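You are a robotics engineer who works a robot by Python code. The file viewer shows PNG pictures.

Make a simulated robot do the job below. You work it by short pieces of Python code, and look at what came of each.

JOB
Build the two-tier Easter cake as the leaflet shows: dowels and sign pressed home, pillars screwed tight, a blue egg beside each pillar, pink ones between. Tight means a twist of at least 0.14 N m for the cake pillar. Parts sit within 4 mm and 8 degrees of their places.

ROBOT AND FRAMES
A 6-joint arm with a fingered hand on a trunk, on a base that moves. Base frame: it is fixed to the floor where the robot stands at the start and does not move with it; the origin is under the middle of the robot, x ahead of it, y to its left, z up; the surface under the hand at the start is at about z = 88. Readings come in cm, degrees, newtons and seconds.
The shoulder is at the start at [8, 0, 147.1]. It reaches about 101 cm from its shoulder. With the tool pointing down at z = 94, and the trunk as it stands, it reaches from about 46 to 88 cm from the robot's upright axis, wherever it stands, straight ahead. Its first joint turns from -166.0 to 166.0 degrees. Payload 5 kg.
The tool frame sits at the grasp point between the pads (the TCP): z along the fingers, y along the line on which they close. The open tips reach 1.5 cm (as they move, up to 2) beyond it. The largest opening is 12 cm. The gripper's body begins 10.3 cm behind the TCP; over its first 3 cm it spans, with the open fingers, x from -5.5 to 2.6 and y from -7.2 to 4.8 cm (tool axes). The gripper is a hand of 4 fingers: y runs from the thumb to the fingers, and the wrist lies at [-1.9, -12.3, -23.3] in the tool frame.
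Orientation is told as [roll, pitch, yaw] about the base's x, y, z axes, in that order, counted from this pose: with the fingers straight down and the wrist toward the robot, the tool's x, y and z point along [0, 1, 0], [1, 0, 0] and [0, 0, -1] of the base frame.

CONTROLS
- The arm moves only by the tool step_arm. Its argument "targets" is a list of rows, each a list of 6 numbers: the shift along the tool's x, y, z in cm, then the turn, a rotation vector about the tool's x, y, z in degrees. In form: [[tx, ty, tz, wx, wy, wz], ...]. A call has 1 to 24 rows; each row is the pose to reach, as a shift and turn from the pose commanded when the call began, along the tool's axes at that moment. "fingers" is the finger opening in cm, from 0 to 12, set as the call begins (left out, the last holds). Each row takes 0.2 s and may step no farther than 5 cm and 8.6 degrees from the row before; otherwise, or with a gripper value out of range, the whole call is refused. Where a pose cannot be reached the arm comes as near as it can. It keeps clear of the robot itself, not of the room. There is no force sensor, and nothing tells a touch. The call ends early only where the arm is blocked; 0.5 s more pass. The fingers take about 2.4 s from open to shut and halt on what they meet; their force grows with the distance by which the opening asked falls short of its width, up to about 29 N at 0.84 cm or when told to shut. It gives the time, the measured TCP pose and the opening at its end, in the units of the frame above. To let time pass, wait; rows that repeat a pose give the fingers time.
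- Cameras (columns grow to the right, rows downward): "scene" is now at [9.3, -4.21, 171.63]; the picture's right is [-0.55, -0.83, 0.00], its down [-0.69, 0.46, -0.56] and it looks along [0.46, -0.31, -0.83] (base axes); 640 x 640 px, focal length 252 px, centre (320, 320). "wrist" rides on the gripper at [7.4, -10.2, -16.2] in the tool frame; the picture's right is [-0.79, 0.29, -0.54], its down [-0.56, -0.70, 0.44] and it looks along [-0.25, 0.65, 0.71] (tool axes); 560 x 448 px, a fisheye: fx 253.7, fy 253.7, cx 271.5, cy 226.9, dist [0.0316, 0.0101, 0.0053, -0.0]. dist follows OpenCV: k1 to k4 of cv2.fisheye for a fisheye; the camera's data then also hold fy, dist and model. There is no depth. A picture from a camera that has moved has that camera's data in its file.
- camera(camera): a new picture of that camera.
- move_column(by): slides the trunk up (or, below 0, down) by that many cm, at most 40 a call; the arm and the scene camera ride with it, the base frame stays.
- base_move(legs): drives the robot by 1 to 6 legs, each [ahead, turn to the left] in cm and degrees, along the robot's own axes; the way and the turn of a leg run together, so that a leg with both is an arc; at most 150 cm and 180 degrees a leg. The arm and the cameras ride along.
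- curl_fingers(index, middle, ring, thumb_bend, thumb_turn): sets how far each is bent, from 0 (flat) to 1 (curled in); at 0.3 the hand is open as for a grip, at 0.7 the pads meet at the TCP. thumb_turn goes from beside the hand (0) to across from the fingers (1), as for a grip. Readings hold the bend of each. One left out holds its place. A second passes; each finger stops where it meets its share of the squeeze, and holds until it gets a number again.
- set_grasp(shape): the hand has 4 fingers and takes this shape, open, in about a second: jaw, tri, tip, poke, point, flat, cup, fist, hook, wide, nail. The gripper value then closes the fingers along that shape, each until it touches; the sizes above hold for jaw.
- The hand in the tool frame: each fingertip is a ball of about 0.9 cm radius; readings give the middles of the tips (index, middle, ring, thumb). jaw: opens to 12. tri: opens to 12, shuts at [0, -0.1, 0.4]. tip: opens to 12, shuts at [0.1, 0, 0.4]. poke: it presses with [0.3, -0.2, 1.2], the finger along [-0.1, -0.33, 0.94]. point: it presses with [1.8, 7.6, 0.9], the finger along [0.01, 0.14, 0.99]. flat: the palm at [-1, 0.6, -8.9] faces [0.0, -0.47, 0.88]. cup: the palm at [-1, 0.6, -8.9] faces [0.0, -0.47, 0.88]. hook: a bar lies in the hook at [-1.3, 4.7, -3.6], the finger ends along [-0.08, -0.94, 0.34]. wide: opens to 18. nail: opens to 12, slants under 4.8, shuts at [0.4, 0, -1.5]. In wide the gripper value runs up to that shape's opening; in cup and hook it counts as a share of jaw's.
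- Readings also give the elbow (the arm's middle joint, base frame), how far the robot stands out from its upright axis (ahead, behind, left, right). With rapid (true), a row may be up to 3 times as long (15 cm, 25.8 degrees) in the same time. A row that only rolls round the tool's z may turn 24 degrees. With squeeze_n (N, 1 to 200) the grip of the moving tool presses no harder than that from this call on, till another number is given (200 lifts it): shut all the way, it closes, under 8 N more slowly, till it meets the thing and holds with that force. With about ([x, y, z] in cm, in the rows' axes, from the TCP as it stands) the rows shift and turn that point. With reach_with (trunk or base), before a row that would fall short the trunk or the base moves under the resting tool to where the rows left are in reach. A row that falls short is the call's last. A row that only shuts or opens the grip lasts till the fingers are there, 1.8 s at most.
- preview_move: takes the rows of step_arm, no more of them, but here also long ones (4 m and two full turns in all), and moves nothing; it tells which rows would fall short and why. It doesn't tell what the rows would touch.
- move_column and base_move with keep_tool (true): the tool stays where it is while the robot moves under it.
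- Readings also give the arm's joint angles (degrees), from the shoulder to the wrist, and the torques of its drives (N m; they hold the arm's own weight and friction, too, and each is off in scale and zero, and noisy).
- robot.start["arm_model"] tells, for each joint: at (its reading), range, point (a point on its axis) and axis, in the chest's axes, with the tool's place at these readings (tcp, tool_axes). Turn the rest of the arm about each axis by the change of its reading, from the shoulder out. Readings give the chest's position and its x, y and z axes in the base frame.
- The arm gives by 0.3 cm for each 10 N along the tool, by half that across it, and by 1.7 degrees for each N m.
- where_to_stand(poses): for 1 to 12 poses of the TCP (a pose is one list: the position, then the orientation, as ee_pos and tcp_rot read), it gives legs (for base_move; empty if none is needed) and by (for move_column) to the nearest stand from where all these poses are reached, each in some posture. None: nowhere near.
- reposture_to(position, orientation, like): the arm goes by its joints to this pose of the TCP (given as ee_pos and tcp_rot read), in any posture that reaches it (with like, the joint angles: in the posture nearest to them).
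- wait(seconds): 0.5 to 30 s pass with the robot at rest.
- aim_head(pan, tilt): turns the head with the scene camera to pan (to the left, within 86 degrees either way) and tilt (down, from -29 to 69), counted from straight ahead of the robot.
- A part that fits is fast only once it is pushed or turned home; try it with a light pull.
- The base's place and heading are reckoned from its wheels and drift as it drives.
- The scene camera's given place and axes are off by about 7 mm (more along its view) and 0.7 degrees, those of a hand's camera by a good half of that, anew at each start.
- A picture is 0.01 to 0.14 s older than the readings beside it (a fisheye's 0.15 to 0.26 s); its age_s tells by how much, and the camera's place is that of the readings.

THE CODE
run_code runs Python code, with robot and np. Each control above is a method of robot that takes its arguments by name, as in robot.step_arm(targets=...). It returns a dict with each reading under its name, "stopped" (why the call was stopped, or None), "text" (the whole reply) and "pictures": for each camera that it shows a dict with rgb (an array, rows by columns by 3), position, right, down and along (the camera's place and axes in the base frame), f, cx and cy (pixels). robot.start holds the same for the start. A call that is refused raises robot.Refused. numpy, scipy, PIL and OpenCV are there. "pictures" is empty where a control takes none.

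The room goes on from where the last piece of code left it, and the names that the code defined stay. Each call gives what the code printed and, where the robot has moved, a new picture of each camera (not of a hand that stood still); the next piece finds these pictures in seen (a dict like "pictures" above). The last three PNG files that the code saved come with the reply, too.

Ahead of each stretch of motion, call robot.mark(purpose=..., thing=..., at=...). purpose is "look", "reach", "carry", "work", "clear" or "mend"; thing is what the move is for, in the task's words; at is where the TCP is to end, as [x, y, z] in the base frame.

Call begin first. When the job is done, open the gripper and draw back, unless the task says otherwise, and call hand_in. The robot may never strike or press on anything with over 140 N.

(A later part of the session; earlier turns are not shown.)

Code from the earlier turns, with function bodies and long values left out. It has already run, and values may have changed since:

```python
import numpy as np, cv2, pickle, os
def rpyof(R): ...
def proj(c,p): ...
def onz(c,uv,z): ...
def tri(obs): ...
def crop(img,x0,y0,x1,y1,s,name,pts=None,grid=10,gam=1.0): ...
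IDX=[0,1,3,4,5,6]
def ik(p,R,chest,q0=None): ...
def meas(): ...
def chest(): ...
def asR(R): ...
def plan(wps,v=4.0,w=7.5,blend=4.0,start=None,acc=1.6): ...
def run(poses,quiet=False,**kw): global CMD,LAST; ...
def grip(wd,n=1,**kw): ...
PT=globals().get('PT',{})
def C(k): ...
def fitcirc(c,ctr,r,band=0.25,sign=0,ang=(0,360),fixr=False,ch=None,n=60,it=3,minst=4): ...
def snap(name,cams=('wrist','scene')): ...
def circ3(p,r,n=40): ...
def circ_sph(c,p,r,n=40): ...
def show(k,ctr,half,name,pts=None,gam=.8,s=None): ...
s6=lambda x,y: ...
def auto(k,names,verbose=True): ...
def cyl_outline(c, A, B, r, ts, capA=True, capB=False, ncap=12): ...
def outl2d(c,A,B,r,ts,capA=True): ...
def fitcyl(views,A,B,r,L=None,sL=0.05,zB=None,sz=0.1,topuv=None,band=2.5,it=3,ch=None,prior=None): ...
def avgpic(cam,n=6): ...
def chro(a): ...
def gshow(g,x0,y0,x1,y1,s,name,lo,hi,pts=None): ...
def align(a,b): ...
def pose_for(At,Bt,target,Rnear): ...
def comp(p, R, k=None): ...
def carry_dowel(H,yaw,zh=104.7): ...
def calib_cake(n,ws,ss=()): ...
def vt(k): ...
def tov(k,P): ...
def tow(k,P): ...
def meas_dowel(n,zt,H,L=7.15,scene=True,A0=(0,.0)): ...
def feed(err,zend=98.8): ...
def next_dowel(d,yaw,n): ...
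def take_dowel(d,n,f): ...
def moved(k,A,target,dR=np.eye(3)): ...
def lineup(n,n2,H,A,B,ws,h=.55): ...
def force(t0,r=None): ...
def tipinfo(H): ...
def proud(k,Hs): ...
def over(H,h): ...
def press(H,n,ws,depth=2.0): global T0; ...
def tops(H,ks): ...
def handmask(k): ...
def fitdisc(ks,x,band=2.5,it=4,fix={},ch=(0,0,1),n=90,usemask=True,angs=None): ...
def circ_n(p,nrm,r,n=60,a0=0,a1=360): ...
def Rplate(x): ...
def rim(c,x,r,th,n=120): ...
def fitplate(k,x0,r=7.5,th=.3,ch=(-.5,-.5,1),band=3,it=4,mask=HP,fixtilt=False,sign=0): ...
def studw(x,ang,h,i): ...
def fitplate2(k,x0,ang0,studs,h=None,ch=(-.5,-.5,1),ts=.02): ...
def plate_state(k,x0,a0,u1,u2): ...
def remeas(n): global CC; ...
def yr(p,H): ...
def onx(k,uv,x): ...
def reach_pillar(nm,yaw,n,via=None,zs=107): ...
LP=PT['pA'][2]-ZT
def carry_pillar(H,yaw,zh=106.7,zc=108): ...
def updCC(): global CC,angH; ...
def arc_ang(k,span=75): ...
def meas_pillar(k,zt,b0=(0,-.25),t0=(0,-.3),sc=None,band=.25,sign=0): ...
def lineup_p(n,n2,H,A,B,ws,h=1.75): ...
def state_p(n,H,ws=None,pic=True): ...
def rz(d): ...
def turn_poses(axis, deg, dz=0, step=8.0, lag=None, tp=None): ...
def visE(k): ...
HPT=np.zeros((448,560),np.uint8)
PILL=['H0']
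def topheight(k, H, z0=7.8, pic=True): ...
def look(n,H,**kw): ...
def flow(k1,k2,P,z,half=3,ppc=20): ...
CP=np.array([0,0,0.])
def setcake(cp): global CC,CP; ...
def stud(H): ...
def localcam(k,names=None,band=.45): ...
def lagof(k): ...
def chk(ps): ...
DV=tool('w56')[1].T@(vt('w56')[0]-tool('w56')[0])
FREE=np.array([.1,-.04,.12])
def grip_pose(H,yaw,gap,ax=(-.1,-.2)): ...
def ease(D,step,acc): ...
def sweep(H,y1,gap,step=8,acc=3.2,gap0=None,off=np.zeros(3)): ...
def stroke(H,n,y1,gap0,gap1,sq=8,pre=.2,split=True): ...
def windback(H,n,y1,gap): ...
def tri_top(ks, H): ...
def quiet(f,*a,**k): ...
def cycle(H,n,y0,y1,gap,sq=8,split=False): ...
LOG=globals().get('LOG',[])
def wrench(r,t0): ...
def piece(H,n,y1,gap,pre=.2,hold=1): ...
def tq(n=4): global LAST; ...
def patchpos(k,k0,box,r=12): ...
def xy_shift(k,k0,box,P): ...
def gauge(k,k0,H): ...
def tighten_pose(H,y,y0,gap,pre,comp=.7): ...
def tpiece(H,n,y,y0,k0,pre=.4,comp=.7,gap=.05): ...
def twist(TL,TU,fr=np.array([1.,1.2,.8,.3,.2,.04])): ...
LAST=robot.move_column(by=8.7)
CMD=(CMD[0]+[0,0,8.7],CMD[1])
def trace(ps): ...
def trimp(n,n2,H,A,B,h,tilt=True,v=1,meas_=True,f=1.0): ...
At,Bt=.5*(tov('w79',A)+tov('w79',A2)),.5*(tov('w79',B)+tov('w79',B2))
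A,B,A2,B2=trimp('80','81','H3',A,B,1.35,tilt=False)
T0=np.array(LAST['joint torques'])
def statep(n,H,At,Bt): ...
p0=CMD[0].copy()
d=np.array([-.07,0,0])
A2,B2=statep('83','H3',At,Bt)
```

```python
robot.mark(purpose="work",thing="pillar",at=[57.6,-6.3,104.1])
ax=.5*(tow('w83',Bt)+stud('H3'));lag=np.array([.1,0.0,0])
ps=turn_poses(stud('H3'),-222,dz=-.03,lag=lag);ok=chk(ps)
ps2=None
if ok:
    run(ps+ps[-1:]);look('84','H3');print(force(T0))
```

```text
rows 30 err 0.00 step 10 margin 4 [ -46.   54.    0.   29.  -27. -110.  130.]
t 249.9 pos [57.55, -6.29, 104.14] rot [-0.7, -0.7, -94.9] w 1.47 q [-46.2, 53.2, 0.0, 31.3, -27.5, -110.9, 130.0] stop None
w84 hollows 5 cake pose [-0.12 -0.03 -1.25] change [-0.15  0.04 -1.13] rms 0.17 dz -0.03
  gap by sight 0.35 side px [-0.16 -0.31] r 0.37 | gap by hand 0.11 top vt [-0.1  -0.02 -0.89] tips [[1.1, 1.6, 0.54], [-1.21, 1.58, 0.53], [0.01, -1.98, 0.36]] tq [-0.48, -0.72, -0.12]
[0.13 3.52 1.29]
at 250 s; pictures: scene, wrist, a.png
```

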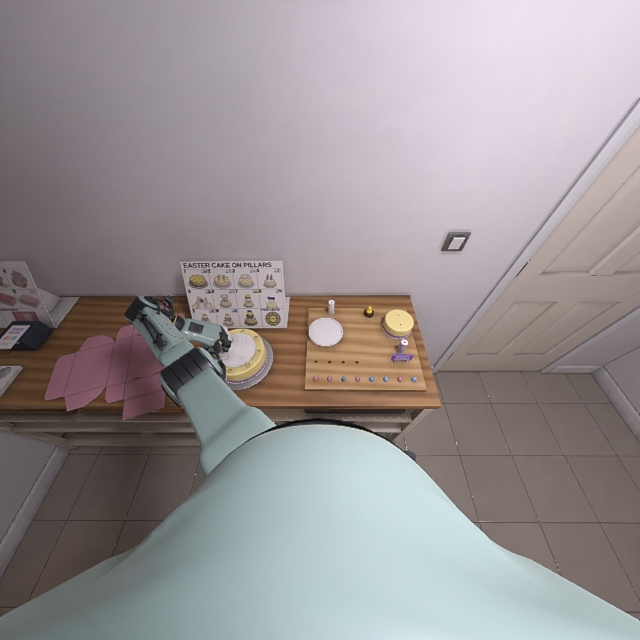

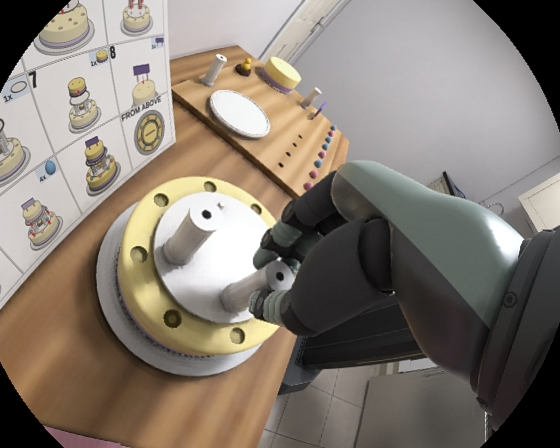

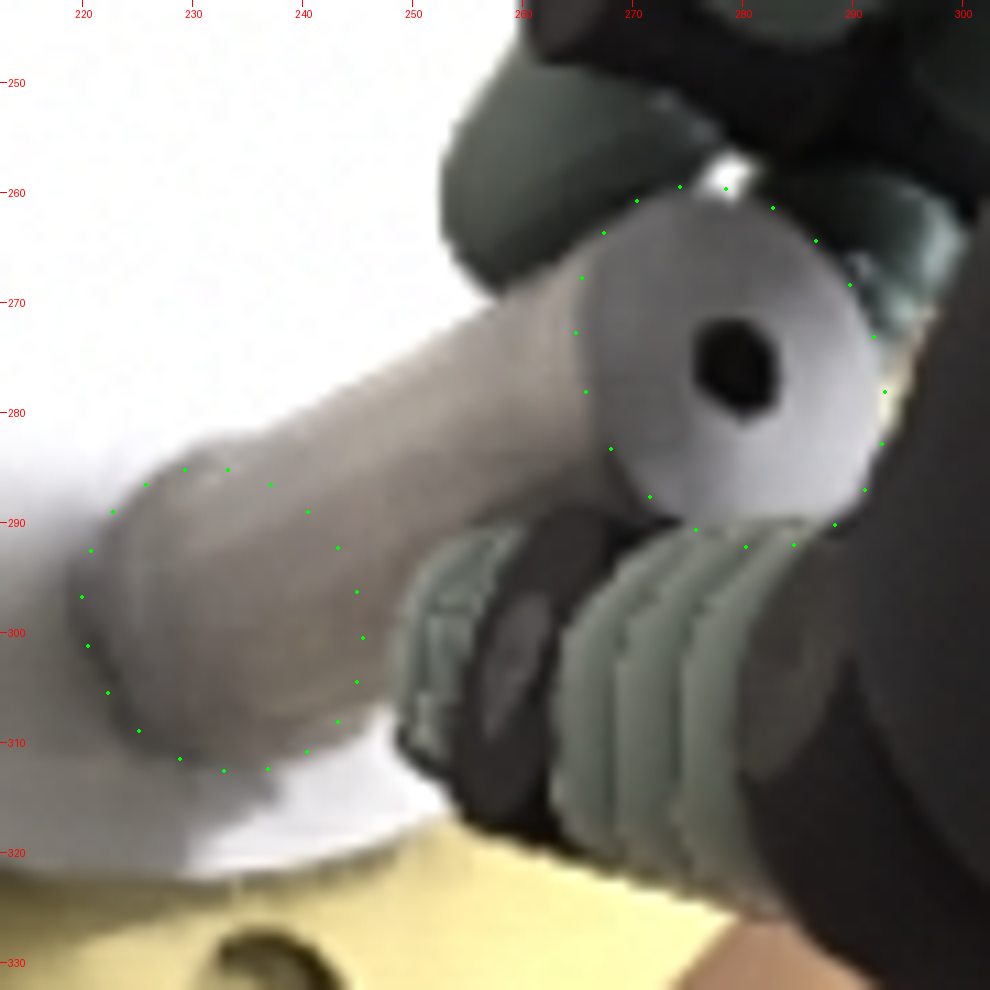

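```python
def tops(ks,Hs):
    out={}
    for k in ks: quiet(localcam,k)
    for H in Hs:
        ob=[]
        for k in ks:
            quiet(localcam,k);c=C(k);u=proj(c,stud(H)+[0,0,7.8])
            if H!=Hs[0] and HPT[int(u[1]),int(u[0])]: continue
            ft=fitcirc(c,stud(H)+[0,0,7.8 if H==Hs[0] else 7.68],.37,band=.25,sign=1,it=5,minst=1.5)
            if ft['mad']>.03 or abs(ft['r']-.37)>.05: print('  bad',k,H,ft['r'],ft['mad']);continue
            c=dict(c);c['position']=c['position']-stud(H);ob.append((c,ft['uv']))
        if len(ob)>1:
            p,e=tri(ob);out[H]=p[2]-LP;print(H,'offset',p[:2],'gap %.3f'%(p[2]-LP),'res',np.abs(e).max())
    return out
grip(3.6,n=1,quiet=True);snap('85a',('wrist',))
quiet(windback,'H3','85b',136,.3)
tops(['w85a','w85b'],['H3','H0']);print(CP,LAST['joint angles'])
```

```text
H3 offset [-0.02 -0.06] gap 0.286 res 0.1
H0 offset [-0.04 -0.07] gap -0.005 res 0.2
[-0.04  0.09  0.24] [-27.1, 50.8, 0.0, 36.6, 33.9, -103.3, -112.9]
at 256 s; pictures: scene, wrist, a.png
```

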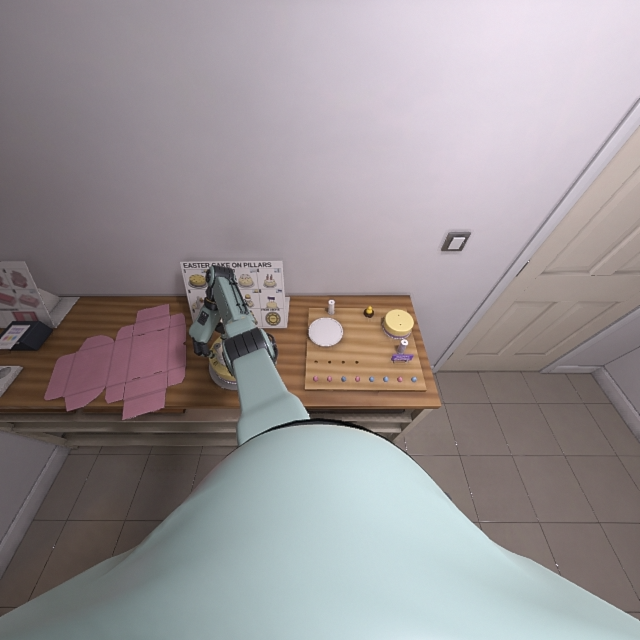

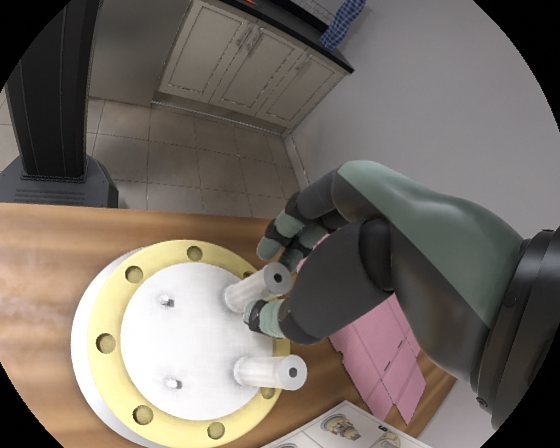

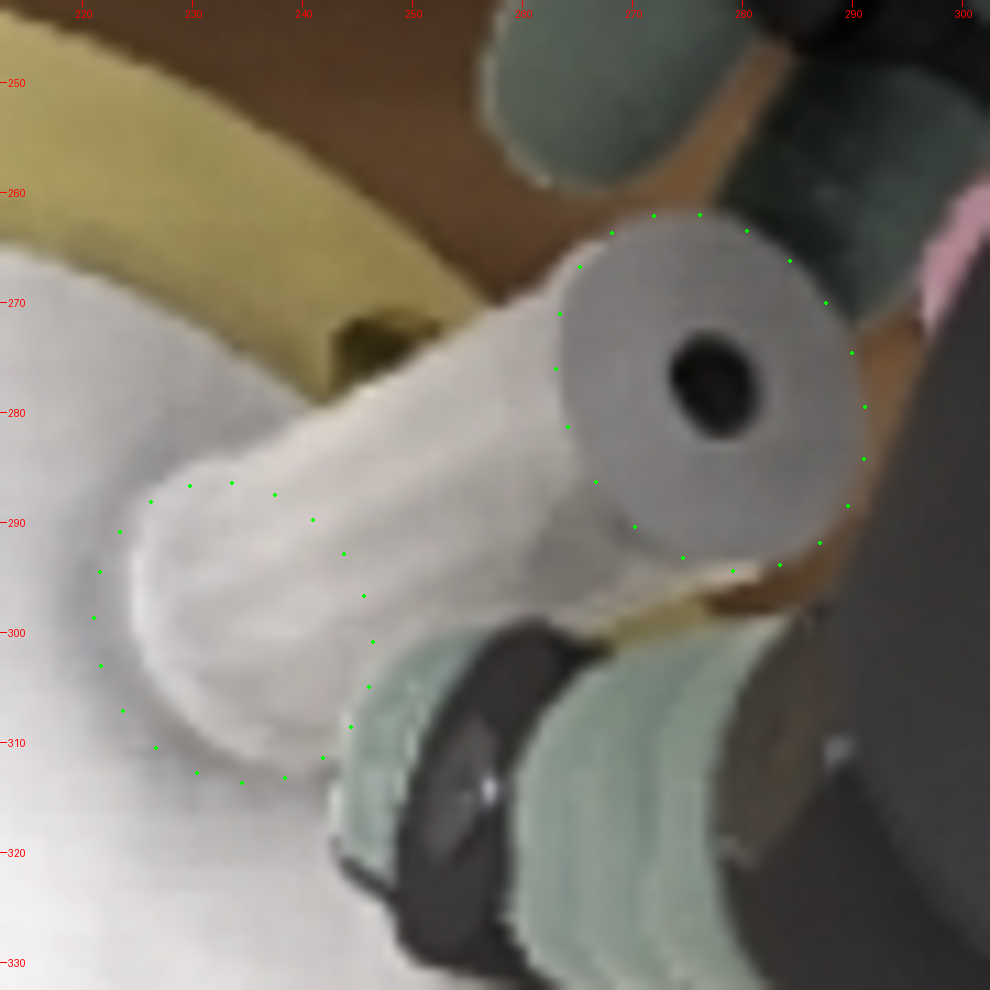

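```python
def cyc(H,n,y0,y1,gap,refs,sq=8,back=None):
    d=abs(y0-y1)/360*.125
    grip(0,squeeze_n=sq,quiet=True)
    ps=sweep(H,y1,gap-d-.2,gap0=gap-.2);assert chk(ps);run(ps,quiet=True)
    print(LAST['fingertips'][:2]+LAST['fingertips'][3:],LAST['joint torques'][4:],LAST['ee_pos'])
    grip(3.6,n=1,quiet=True);snap(n+'a',('wrist',))
    ps=sweep(H,y0 if back is None else back,gap-d,step=15,acc=6);assert quiet(chk,ps)[0];run(ps+ps[-1:],rapid=True,quiet=True);snap(n+'b',('wrist',))
    o=tops(['w'+n+'a','w'+n+'b'],[H]+refs);print('cake',CP,'expected %.3f'%(gap-d));return o
o=cyc('H3','86',136,-95,.295,['H0'])
o=cyc('H3','87',136,-95,.215,['H0'])
```

```text
rows 31 err 0.00 step 9 margin 3 [ -46.   51.    0.   35.  -28. -112.  129.]
[[1.12, 1.6, 0.41], [-1.15, 1.69, 0.43], [0.1, -1.85, 0.31]] [-0.67, -1.04, -0.1] [57.75, -6.32, 104.3]
H3 offset [-0.04 -0.06] gap 0.220 res 0.0
H0 offset [-0.06 -0.05] gap 0.014 res 0.1
cake [0.13 0.07 0.71] expected 0.215
rows 31 err 0.00 step 9 margin 4 [ -46.   52.    0.   33.  -28. -111.  130.]
[[1.08, 1.35, 0.54], [-1.22, 1.51, 0.4], [-0.08, -2.11, 0.3]] [-0.19, -0.65, -0.26] [57.71, -6.32, 104.09]
H3 offset [-0.02  0.05] gap 0.110 res 0.0
H0 offset [-0.03  0.03] gap -0.005 res 0.0
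cake [0.01 0.14 1.35] expected 0.135
at 284 s; pictures: scene, wrist
```

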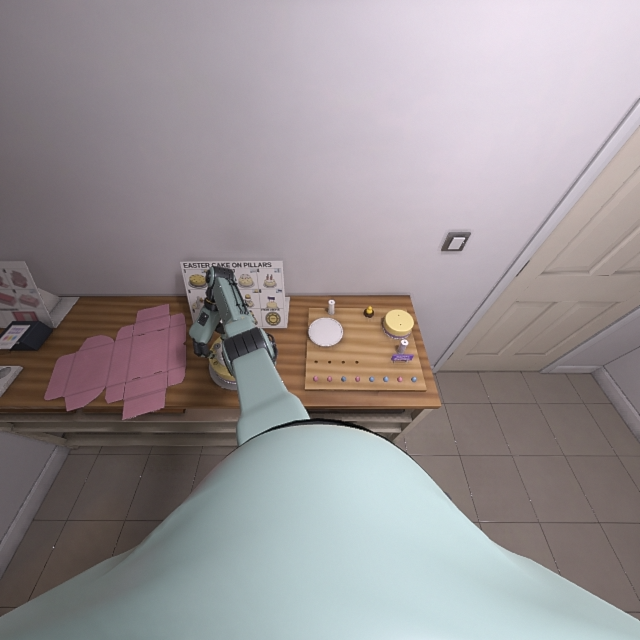

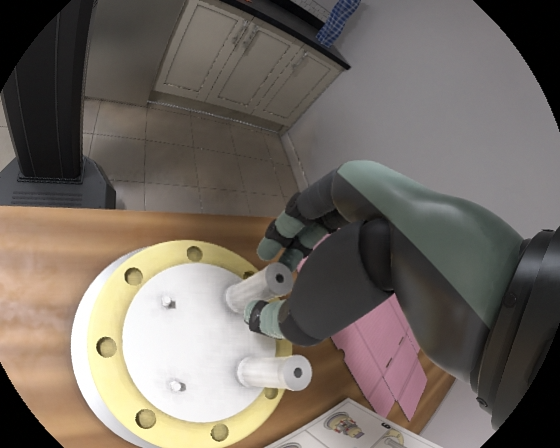

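```python
o=cyc('H3','88',136,-95,.125,['H0'])
```

```text
rows 31 err 0.00 step 9 margin 3 [ -46.   52.    0.   35.  -28. -111.  130.]
[[1.23, 1.39, 0.55], [-1.2, 1.65, 0.36], [0.04, -1.9, 0.24]] [-0.62, -0.85, -0.07] [57.71, -6.29, 103.9]
H3 offset [-0.03 -0.01] gap 0.081 res 0.0
H0 offset [-0.08 -0.01] gap 0.022 res 0.0
cake [ 0.04 -0.02 -0.19] expected 0.045
at 298 s; pictures: scene, wrist
```

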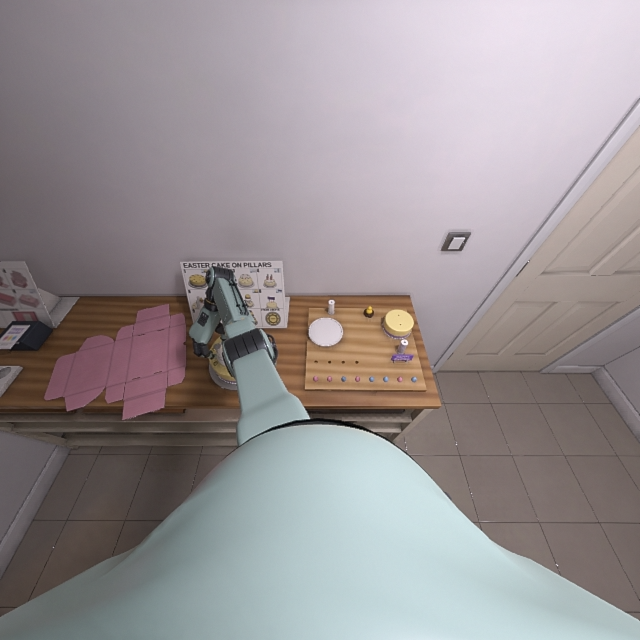

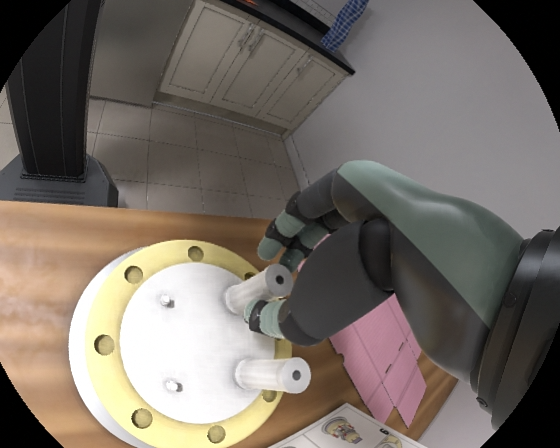

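```python
def feel(H,n,y1,k0=None,gap=.03,pre=.3):
    ps=sweep(H,y1,gap-pre);assert quiet(chk,ps)[0];run(ps+ps[-1:],quiet=True)
    snap(n,('wrist',));quiet(localcam,'w'+n)
    LOG.append((n,H,{k:LAST[k] for k in ['ee_pos','tcp_rot','joint angles','joint torques','fingertips','gripper_width','bend']}))
    print(n,LAST['tcp_rot'],'tq',LAST['joint torques'],'tips',LAST['fingertips'][:2]+LAST['fingertips'][3:]);return gauge('w'+n,k0 or 'w'+n,H)
def feel_run(H,n,ys):
    k0=None
    for i,y in enumerate(ys):
        th,ix=feel(H,n+'_%d'%i,y,k0);k0=k0 or 'w'+n+'_0'
        if th[0]<-.08 or ix[1]<-.15 or abs(CP[2])>3 or LAST['fingertips'][3][0]<-.22: break
    return y,k0
grip(0,squeeze_n=24,quiet=True)
y,k0=feel_run('H3','89',[75,50,28,6,-16,-38]);print(y)
```

```text
89_0 [0.2, -0.2, 75.2] tq [0.51, 19.46, -2.51, 7.85, 0.66, 0.21, -0.02] tips [[1.08, 1.23, 0.39], [-1.11, 1.32, 0.37], [-0.02, -2.1, 0.33]]
   thumb [-0.  0.] 1.00 index [-0.  0.] 1.00 top vt [-0.19 -0.29] lean [ 0.03 -0.1 ] plate [ 0.76 -0.16  0.3 ] cake [-0.02 -0.07 -0.79]
89_1 [0.3, -0.3, 50.1] tq [0.63, 17.54, -2.46, 8.86, -0.04, 0.13, -0.06] tips [[1.08, 1.23, 0.39], [-1.19, 1.44, 0.42], [-0.03, -1.97, 0.28]]
   thumb [0.02 0.02] 0.95 index [-0.04  0.04] 0.80 top vt [-0.23 -0.27] lean [-0.02 -0.14] plate [0.85 0.39 0.88] cake [-0.12 -0.06 -0.97]
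89_2 [0.2, -0.3, 28.0] tq [-0.56, 14.46, -2.17, 7.71, 0.09, -0.03, -0.16] tips [[1.08, 1.23, 0.39], [-1.19, 1.44, 0.42], [-0.03, -1.97, 0.28]]
   thumb [0.02 0.02] 0.90 index [-0.06  0.05] 0.79 top vt [-0.23 -0.26] lean [-0.07 -0.12] plate [ 0.71 -0.07  0.38] cake [-0.12 -0.05 -1.26]
89_3 [0.0, -0.2, 6.0] tq [-0.96, 16.83, -1.97, 8.87, 0.11, 0.19, 0.04] tips [[1.08, 1.23, 0.39], [-1.19, 1.44, 0.42], [-0.03, -1.97, 0.28]]
   thumb [0.01 0.03] 0.89 index [-0.06  0.06] 0.69 top vt [-0.23 -0.27] lean [-0.06 -0.09] plate [0.75 0.36 0.23] cake [-0.12  0.01 -0.29]
89_4 [0.0, -0.1, -15.9] tq [-0.27, 18.4, -2.04, 8.88, -0.53, 0.04, 0.11] tips [[1.24, 1.07, 0.46], [-1.19, 1.44, 0.42], [-0.03, -1.97, 0.28]]
   thumb [0.02 0.04] 0.92 index [-0.01  0.  ] 0.62 top vt [-0.22 -0.3 ] lean [-0.08 -0.04] plate [0.74 3.75 0.58] cake [ 0.05 -0.04 -0.19]
89_5 [0.0, 0.0, -37.7] tq [0.33, 20.83, -1.94, 8.03, -0.84, -0.18, 0.11] tips [[1.16, 0.96, 0.33], [-1.19, 1.44, 0.42], [-0.18, -2.11, 0.29]]
   thumb [-0.17  0.02] 0.88 index [-0.04 -0.1 ] 0.63 top vt [-0.33 -0.29] lean [-0.13  0.  ] plate [ 0.46  2.71 -2.11] cake [-0.05  0.14 -0.07]
-38
at 309 s; pictures: scene, wrist
```

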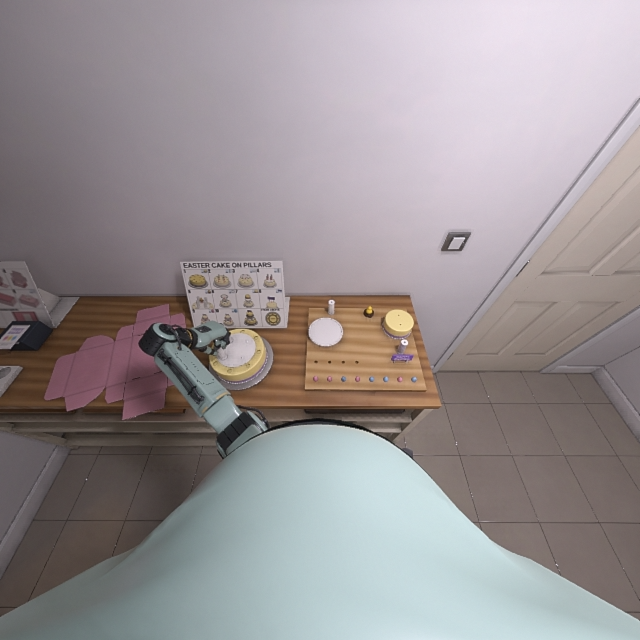

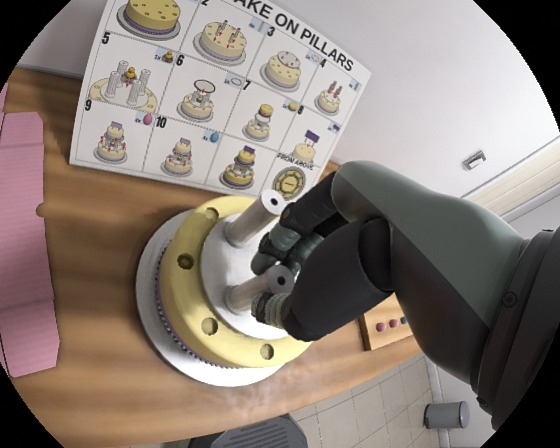

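```python
tpiece('H3','90',-50,-30,k0,pre=.35,gap=.03)
TL=(tq(2)*2+np.array(LOG[-1][2]['joint torques']))/3
```

```text
90 [-0.2, -0.1, -49.7] tq [-1.17, 21.54, -1.88, 7.71, 0.12, -0.21, 0.08] tips [[1.16, 0.96, 0.33], [-1.2, 1.45, 0.43], [-0.3, -2.03, 0.36]]
   thumb [-0.21  0.06] 0.85 index [-0.06 -0.08] 0.53 top vt [-0.38 -0.24] lean [0.03 0.12] plate [1.21 0.54 1.38] cake [-0.12  0.01 -0.77]
mean [-1.5  20.77 -2.41  8.11 -0.05 -0.09  0.18] sd [0.92 0.17 0.36 0.42 0.13 0.1  0.02]
at 311 s; pictures: scene, wrist
```

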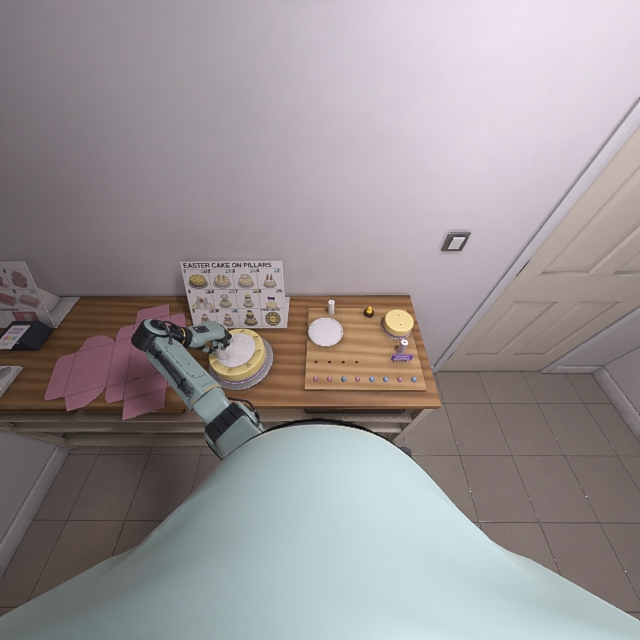

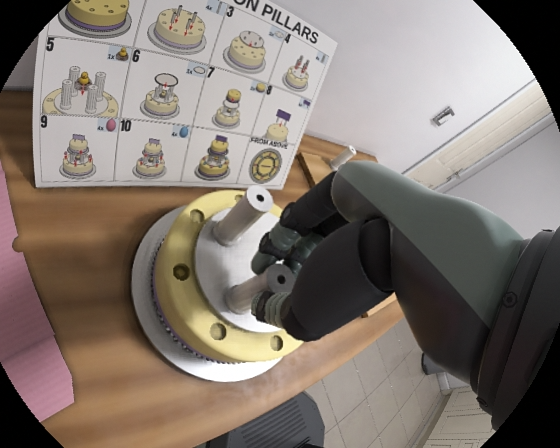

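```python
tpiece('H3','91',-58,-33,k0,pre=.35,gap=.03)
TL=(tq(2)*2+np.array(LOG[-1][2]['joint torques']))/3
robot.mark(purpose="clear",thing="pillar",at=[float(v) for v in CMD[0]])
grip(4.0,n=2,quiet=True);t1=np.array(LAST['joint torques'])
TU=(tq(1)+t1)/2
_,o=quiet(twist,TL,TU);print(o.split('\n')[0])
snap('92');localcam('w92');tops(['w88b','w92'],['H3','H0'])
```

```text
91 [-0.2, -0.4, -57.3] tq [-0.22, 21.46, -2.23, 7.55, -0.78, -0.25, 0.15] tips [[1.15, 1.03, 0.38], [-1.01, 1.37, 0.47], [-0.08, -2.12, 0.28]]
   thumb [-0.07  0.04] 0.92 index [ 0.05 -0.04] 0.54 top vt [-0.18 -0.26] lean [0.15 0.3 ] plate [ 0.99 -1.42  0.88] cake [ 0.01 -0.01  0.05]
mean [-0.65 22.02 -2.09  7.75 -0.59 -0.23  0.21] sd [0.53 0.49 0.08 0.46 0.15 0.04 0.07]
numpy/_core/_methods.py:222: RuntimeWarning: Degrees of freedom <= 0 for slice
  ret = _var(a, axis=axis, dtype=dtype, out=out, ddof=ddof,
numpy/_core/_methods.py:211: RuntimeWarning: invalid value encountered in divide
  ret = um.true_divide(
mean [ 0.19 23.86 -1.93  9.   -1.24 -0.04 -0.03] sd [nan nan nan nan nan nan nan]
dt [-0.58 -2.55 -0.87  0.57 -0.18  0.19] F [ 0.08 -1.06  3.53] M [-0.   0.   0.3] sd [0.93 1.25 1.7  0.03 0.03 0.08]
w92 hollows 3 cake pose [-0.02  0.02 -0.06] change [-0.04  0.03 -0.11] rms 0.06 dz -0.06
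H3 offset [0.03 0.05] gap 0.001 res 0.9
H0 offset [-0.01  0.02] gap 0.006 res 0.7
at 316 s; pictures: scene, wrist
```

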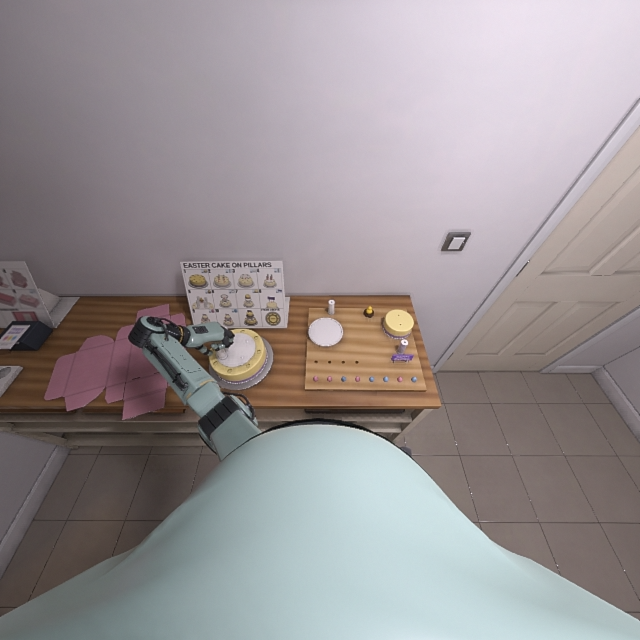

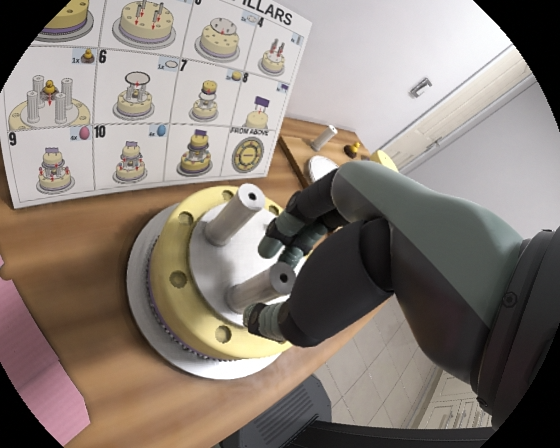

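```python
PILL.append('H3')
c=C('s92');crop(c,270,250,430,400,6,'a.png',gam=.8)
for uv in [(300,296),(340,296),(400,295)]: print(uv,onz(c,uv,88.05))
show('w76',(320,90),90,'b.png',gam=.8)
show('w84',(200,90),80,'c.png',gam=.8)
```

```text
(300, 296) [ 93.17 -37.48  88.05]
(340, 296) [ 90.54 -57.35  88.05]
(400, 295) [ 87.27 -87.27  88.05]
at 316 s; pictures: a.png, b.png, c.png
```

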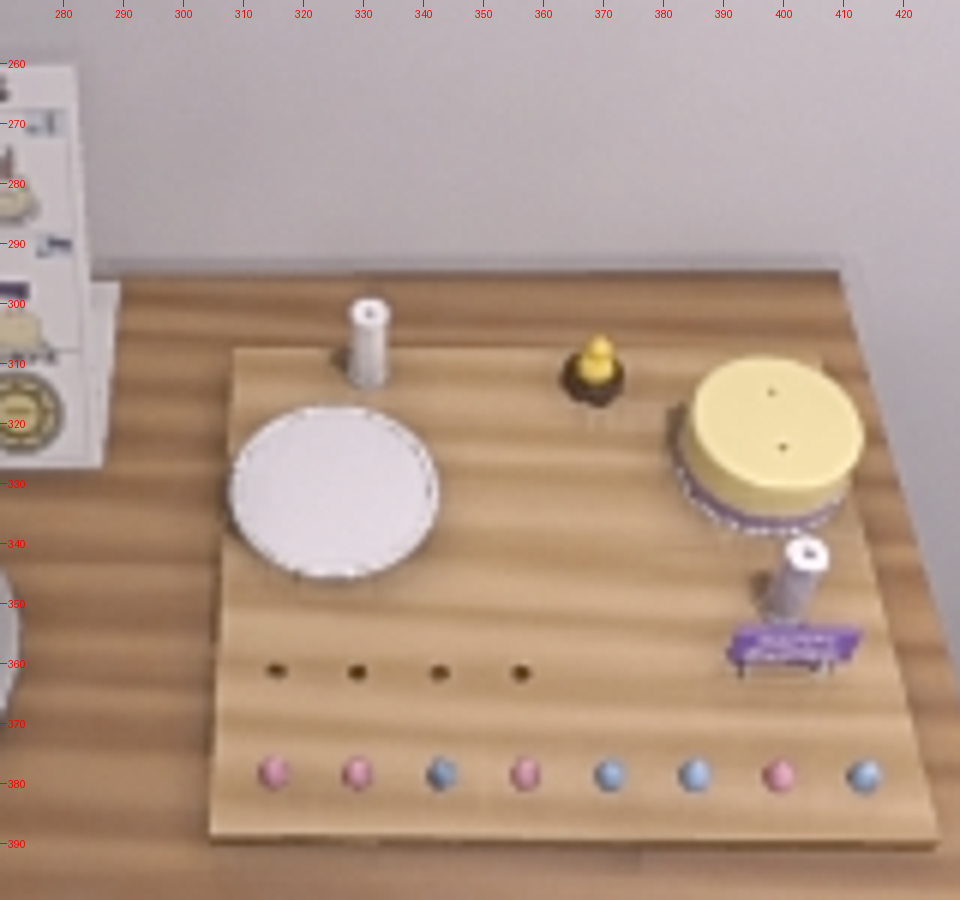

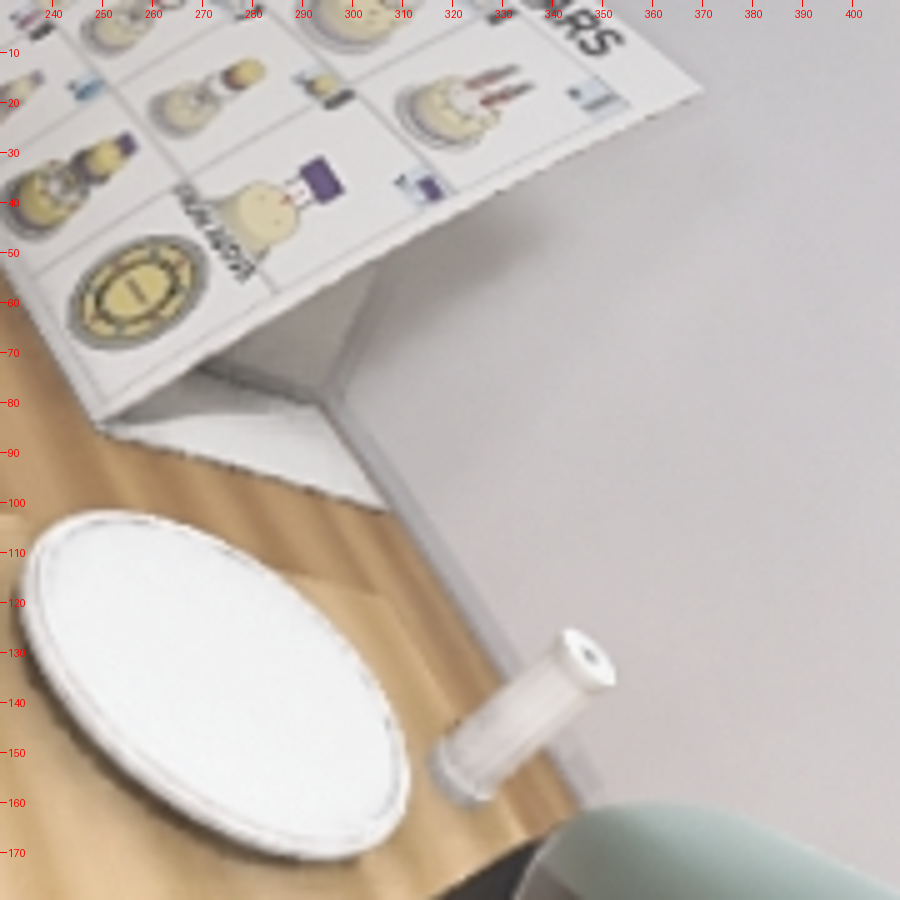

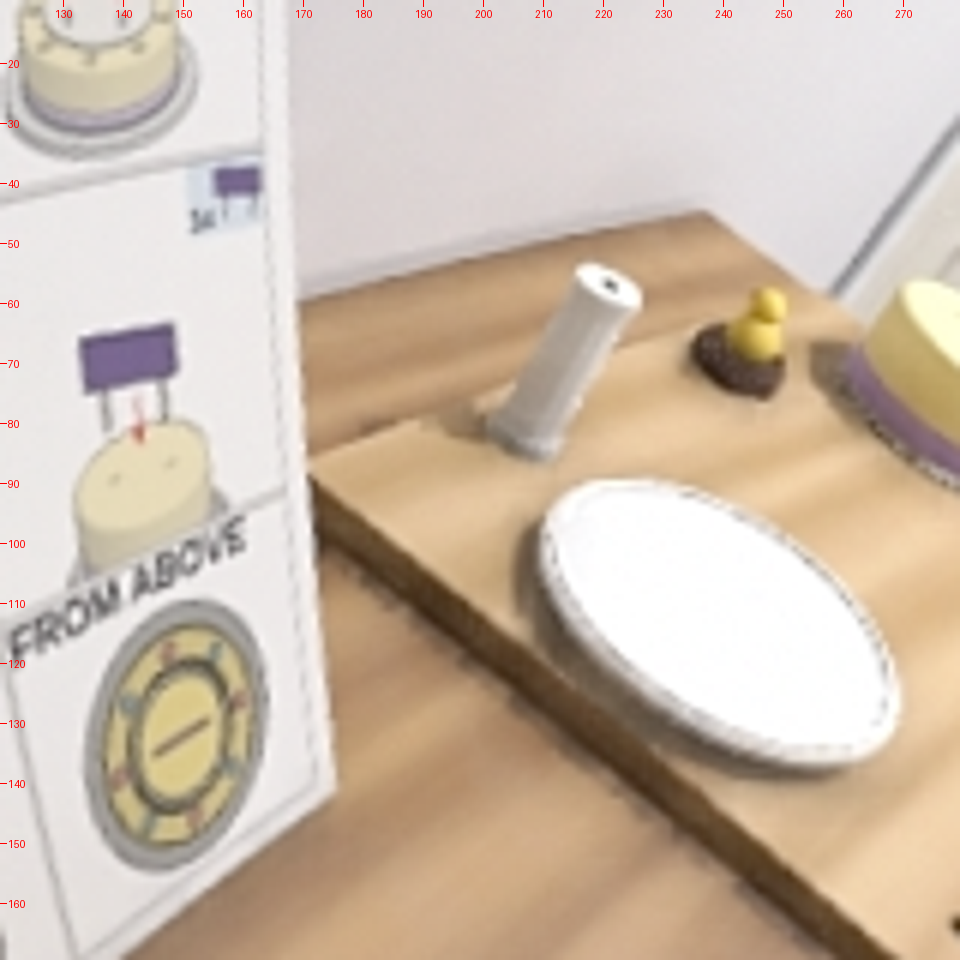

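```python
Lb=tri([(C('s92'),(286.5,327.3)),(C('w76'),(249,84))]);Lt=tri([(C('s92'),(282,260.5)),(C('w76'),(370,17.5))]);print(Lb,Lt)
tgt=PT['pD']-asR(-20)@np.array([0,.2,0]);tgt[2]=PT['pD'][2]-.7
s=CMD[0];y0=rpyof(CMD[1])[2]
via=[([s[0],s[1],109.5],y0,3),([66,-32,109],-36),([tgt[0]-2,tgt[1]+1.5,105],-21)]
wp=via+[([tgt[0],tgt[1],101.5],-20),(tgt,-20,2.2)]
ps=plan(wp);chk(ps)
ex=(Lt[0]-Lb[0]);ey=np.array([np.cos(np.radians(82.2)),np.sin(np.radians(82.2)),0])
LG=np.array([Lb[0]+ex*a+ey*b for a in np.linspace(0,1,15) for b in np.linspace(0,46,24)])
HANDP=np.array([[7.4,-10.2,-16.2],[0,7,-3],[0,-5,-3],[2.9,6,-8],[-6,5,-8],[-5.5,-7.2,-12],[2.6,-7.2,-12],[-1.9,-12.3,-23.3]])
def clear_leaf(ps): print('leaflet',np.min([np.linalg.norm((p+HANDP@R.T)[:,None]-LG[None],axis=2).min(1) for p,R in ps],0))
clear_leaf(ps)
```

```text
(array([ 74.35, -29.9 ,  88.54]), [array([-0. ,  0.1]), array([ 0.2, -0. ])]) (array([ 89.27, -31.66, 114.39]), [array([-0.,  0.]), array([0., 0.])])
rows 19 err 0.00 step 10 margin 6 [  3.  45.   0.  35.  -8. -44.  14.]
leaflet [16.66 14.18 18.31 13.65 21.81 26.18 18.43 27.73]
at 316 s; pictures: none, as the robot has not moved
```

```python
robot.mark(purpose="reach",thing="pillar",at=[float(v) for v in tgt])
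run(ps+ps[-1:],fingers=4.4)
snap('93');k='w93'
f=fitcirc(C(k),PT['pD'],.37,band=.25,sign=1,it=4);f2=fitcirc(C(k),f['c'],1.32,band=.15,it=3,fixr=True,minst=2);print(f['r'],f['mad'],'vt',tov(k,f['c']),tov(k,f2['c']),'pred',tov(k,PT['pD']))
show(k,(270,290),65,'a.png',pts=[circ3(PT['pD'],1.32),f['e']],gam=.9)
```

```text
t 320.1 pos [79.24, -50.76, 96.42] rot [0.0, 0.2, -19.9] w 4.23 q [3.4, 45.0, 0.0, 34.4, -8.2, -43.3, 13.6] stop None
0.3431660461093262 0.017831337911190043 vt [-0.14 -0.05 -0.78] [-0.13 -0.01 -0.78] pred [-0.06  0.11 -0.78]
at 320 s; pictures: scene, wrist, a.png
```

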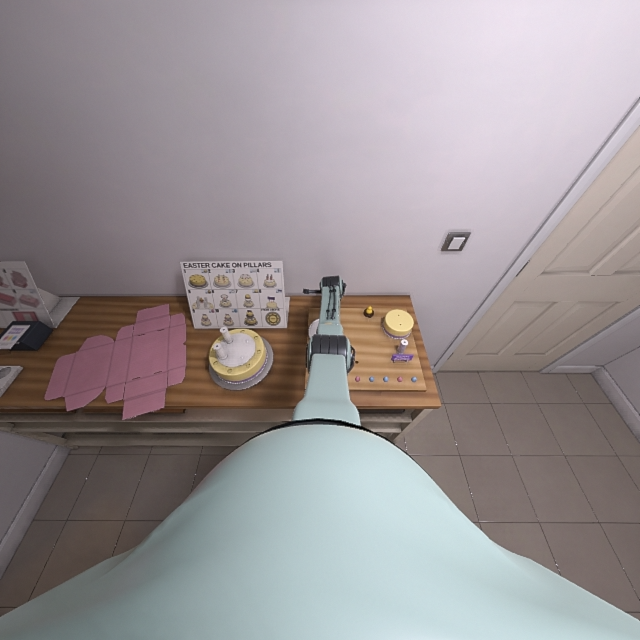

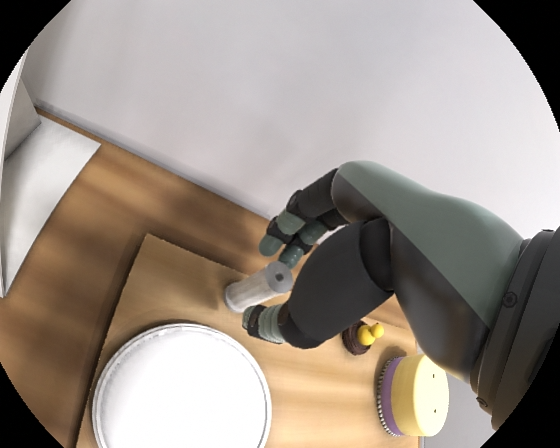

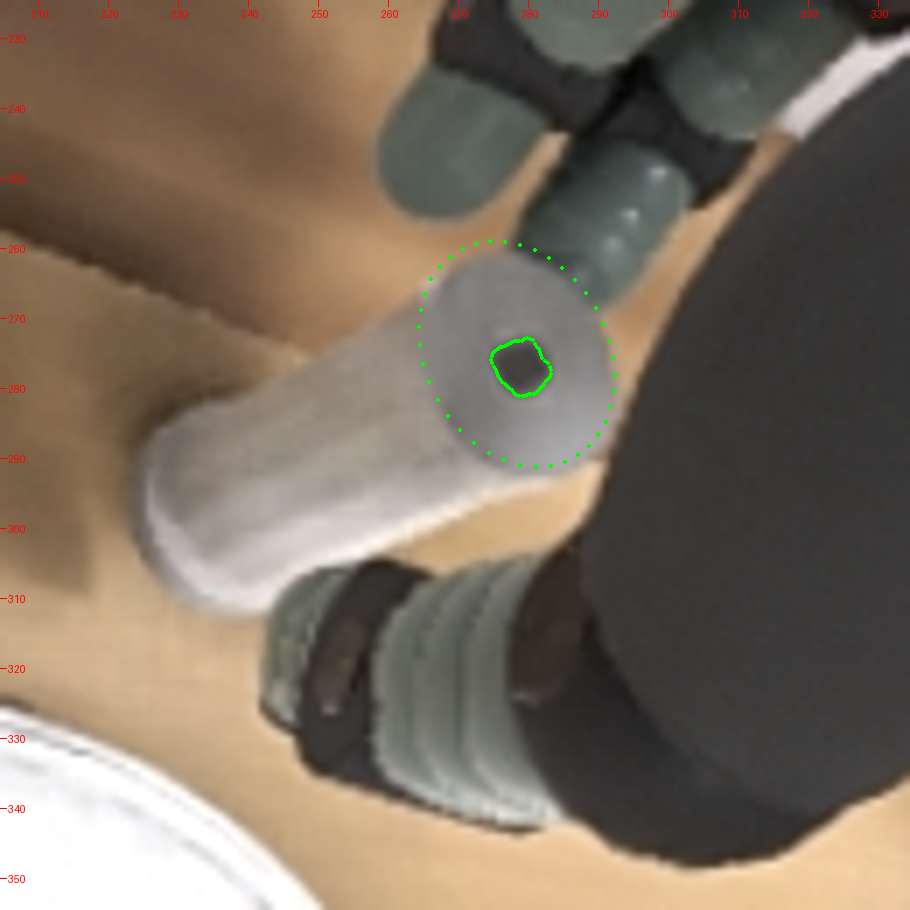

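```python
zt=tov('w93',PT['pD'])[2];print(zt)
grip(0,squeeze_n=10,n=2);snap('94',('wrist',));A,B=meas_pillar('w94',zt,b0=(-.1,-.05),t0=(-.1,-.1),band=.12);print(LAST['fingertips'],B-A)
def table(H,ys,zc=None,gap=.2):
    ch=chest();ch=(np.r_[ch[0][:2],zc or ch[0][2]],ch[1]);q=np.array([-10,30,0,80,0,-85,0.]);y=0
    for yy in ys:
        for t in np.linspace(y,yy,max(2,int(abs(yy-y)/10))):
            p,R=grip_pose(H,t,gap);q,e,_=ik(p,R,ch,q)
        y=yy;print(H,yy,np.round(q[IDX]),'%.2f'%e)
table('H1',[115,120,124,128]);table('H1',[-95,-100,-105,-110,-115]);table('H2',[125,130,135,140]);table('H2',[-60,-66,-70,-75,-80])
```

```text
-0.7778524916800721
t 321.8 pos [79.25, -50.75, 96.39] rot [0.0, 0.2, -19.9] w 1.42 q [3.4, 45.0, 0.0, 34.4, -8.3, -43.3, 13.6] stop None
top [-0.15 -0.07 -0.78] 0.33 0.031 [-0.09 -0.02 -0.78] 0.027 foot [-0.18 -0.23  6.83] 0.013 58
[[1.19, 1.44, 0.46], [-1.07, 1.63, 0.48], [-3.3, -0.77, -7.04], [0.02, -1.91, 0.4]] [0.24 0.01 7.61]
H1 115 [ -17.   48.   42.   36.  -99. -102.] 0.00
H1 120 [ -17.   51.   36.   35.  -99. -108.] 0.00
H1 124 [ -18.   54.   30.   34.  -99. -112.] 0.00
H1 128 [ -18.   58.   22.   33.  -97. -118.] 0.00
H1 -95 [ -37.   50.   38.  -31. -109.  121.] 0.00
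H1 -100 [ -37.   54.   31.  -29. -108.  127.] 0.00
H1 -105 [ -36.   59.   19.  -26. -105.  134.] 0.00
H1 -110 [ -36.   63.   12.  -24. -102.  139.] 0.39
H1 -115 [ -35.   63.   12.  -22. -103.  143.] 0.84
H2 125 [ -20.   38.   61.   37. -111. -102.] 0.00
H2 130 [ -21.   40.   58.   36. -112. -107.] 0.00
H2 135 [ -21.   41.   55.   34. -113. -111.] 0.00
H2 140 [ -22.   43.   52.   33. -114. -116.] 0.00
H2 -60 [ -44.   27.   81.  -39. -108.   84.] 0.00
H2 -66 [ -44.   29.   78.  -39. -111.   90.] 0.00
H2 -70 [ -44.   30.   76.  -39. -112.   94.] 0.00
H2 -75 [ -43.   32.   73.  -38. -114.   98.] 0.00
H2 -80 [ -43.   33.   70.  -37. -115.  103.] 0.48
at 322 s; pictures: scene, wrist, a.png
```

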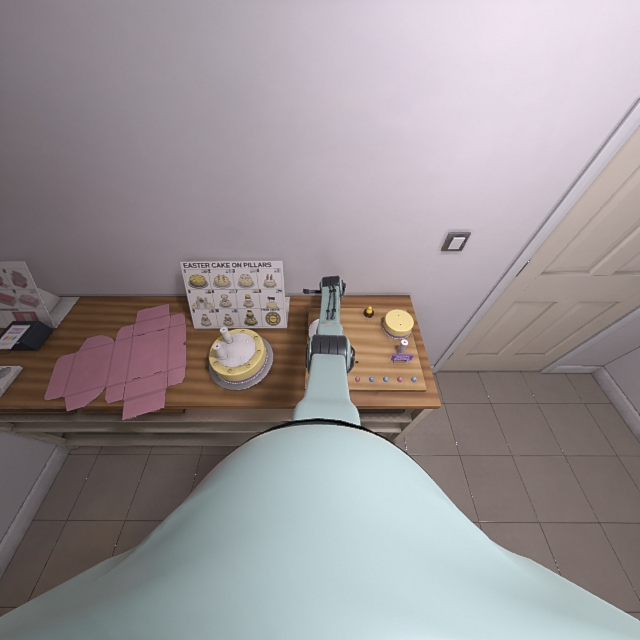

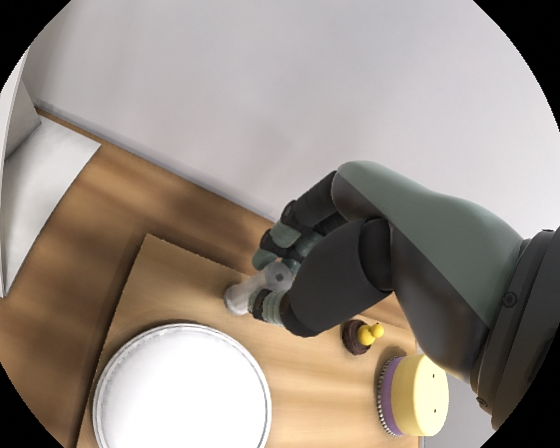

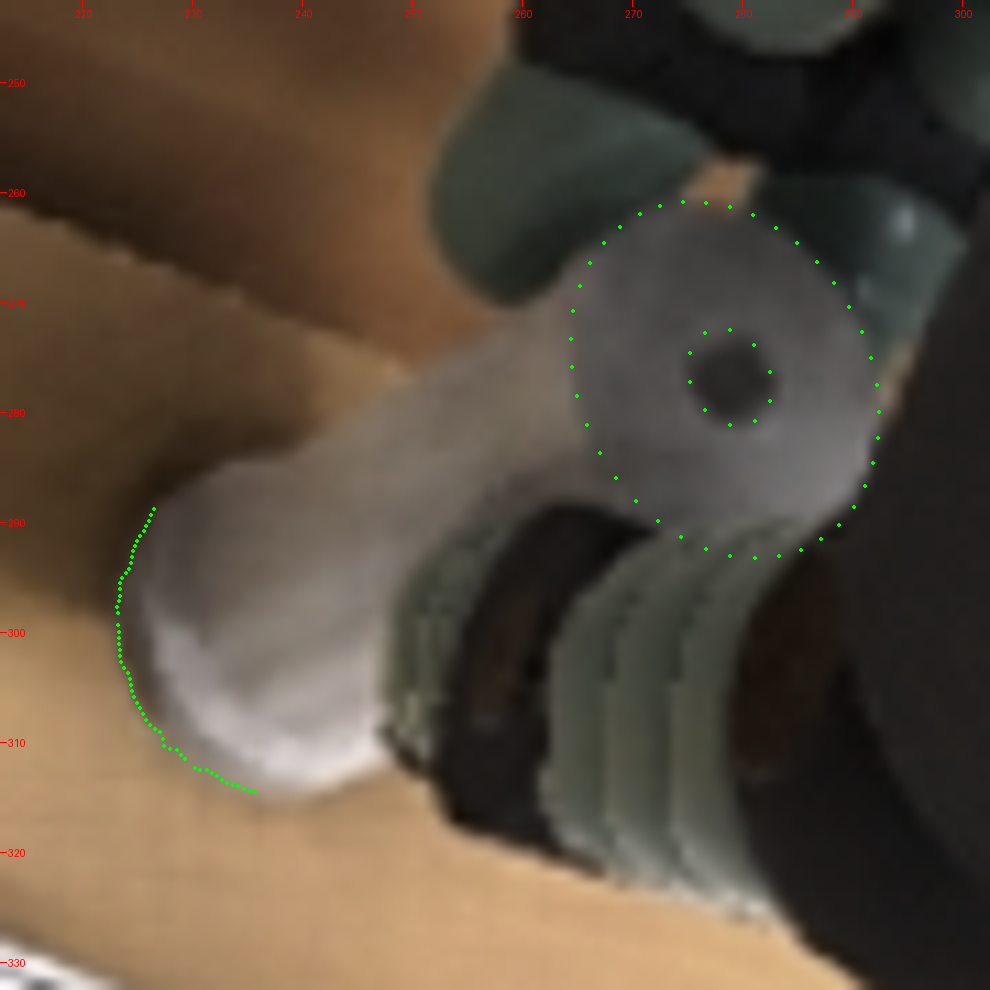

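```python
At,Bt=tov('w94',A),tov('w94',B)
def over_stud(H,yaw,At,Bt,h):
    R0_=asR(yaw);R=align(R0_@(Bt-At),np.array([0,0,1.]))@R0_
    return stud(H)+[0,0,h]-R@(DV+At)+FREE,R
p,R=over_stud('H1',122,At,Bt,1.8);print(p,rpyof(R))
s=CMD[0]
wp=[([s[0]-.3,s[1],100.5],CMD[1],3),([73,-44,105.5],-2),([65,-28,107.3],62),([p[0],p[1]-2.5,107.3],118),(p,R,2)]
ps=plan(wp,blend=4);ok=chk(ps);clear_leaf(ps);trace(ps)
```

```text
[ 63.14 -15.08 106.1 ] [  0.48  -1.41 121.99]
rows 23 err 0.00 step 12 margin 9 [ -17.   53.    0.   34.   36. -102. -109.]
leaflet [17.2   9.51 18.8  11.96 12.72 18.23 18.8  23.46]
[ 79.3  -50.83  97.72] -20 [  3.  43.  40.  -8. -47.  13.] 0.00
[ 78.8  -50.46 100.31] -20 [  3.  41.  49.  -7. -54.  12.] 0.00
[ 76.82 -48.28 102.37] -13 [  3.  36.  61.  -2. -61.   4.] 0.00
[ 74.52 -45.65 104.22] -6 [  2.  32.  72.   2. -67.  -3.] 0.00
[ 72.75 -43.17 105.33] 1 [  2.  30.  78.   6. -71.  -9.] 0.00
[ 71.75 -41.45 105.75] 8 [  1.  29.  80.  10. -73. -16.] 0.00
[ 70.81 -39.62 105.99] 16 [  1.  28.  81.  15. -75. -23.] 0.00
[ 69.88 -37.77 106.2 ] 23 [  1.  28.  82.  18. -78. -29.] 0.00
[ 68.96 -35.92 106.41] 30 [  0.  28.  82.  22. -80. -35.] 0.00
[ 68.03 -34.07 106.62] 38 [ -1.  28.  82.  25. -83. -41.] 0.00
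[ 67.11 -32.21 106.83] 45 [ -1.  29.  82.  28. -86. -47.] 0.00
[ 66.21 -30.35 107.02] 53 [ -2.  29.  81.  30. -88. -52.] 0.00
[ 65.45 -28.44 107.17] 60 [ -4.  30.  80.  33. -91. -57.] 0.00
[ 64.97 -26.95 107.24] 67 [ -5.  32.  77.  34. -94. -63.] 0.00
[ 64.62 -25.61 107.28] 75 [ -6.  33.  74.  36. -96. -68.] 0.00
[ 64.33 -24.24 107.3 ] 82 [ -7.  36.  71.  37. -98. -74.] 0.00
[ 64.08 -22.87 107.3 ] 90 [  -9.   38.   67.   38. -100.  -80.] 0.00
[ 63.84 -21.49 107.3 ] 97 [ -10.   40.   62.   38. -102.  -86.] 0.00
[ 63.59 -20.11 107.3 ] 104 [ -12.   43.   57.   38. -104.  -92.] 0.00
[ 63.35 -18.73 107.3 ] 112 [ -13.   46.   52.   37. -105.  -98.] 0.00
[ 63.21 -17.71 107.17] 117 [ -15.   48.   47.   36. -106. -103.] 0.00
[ 63.14 -16.05 106.56] 120 [ -16.   51.   40.   36. -104. -107.] 0.00
[ 63.14 -15.08 106.1 ] 122 [ -17.   53.   34.   36. -102. -109.] 0.00
at 322 s; pictures: none, as the robot has not moved
```

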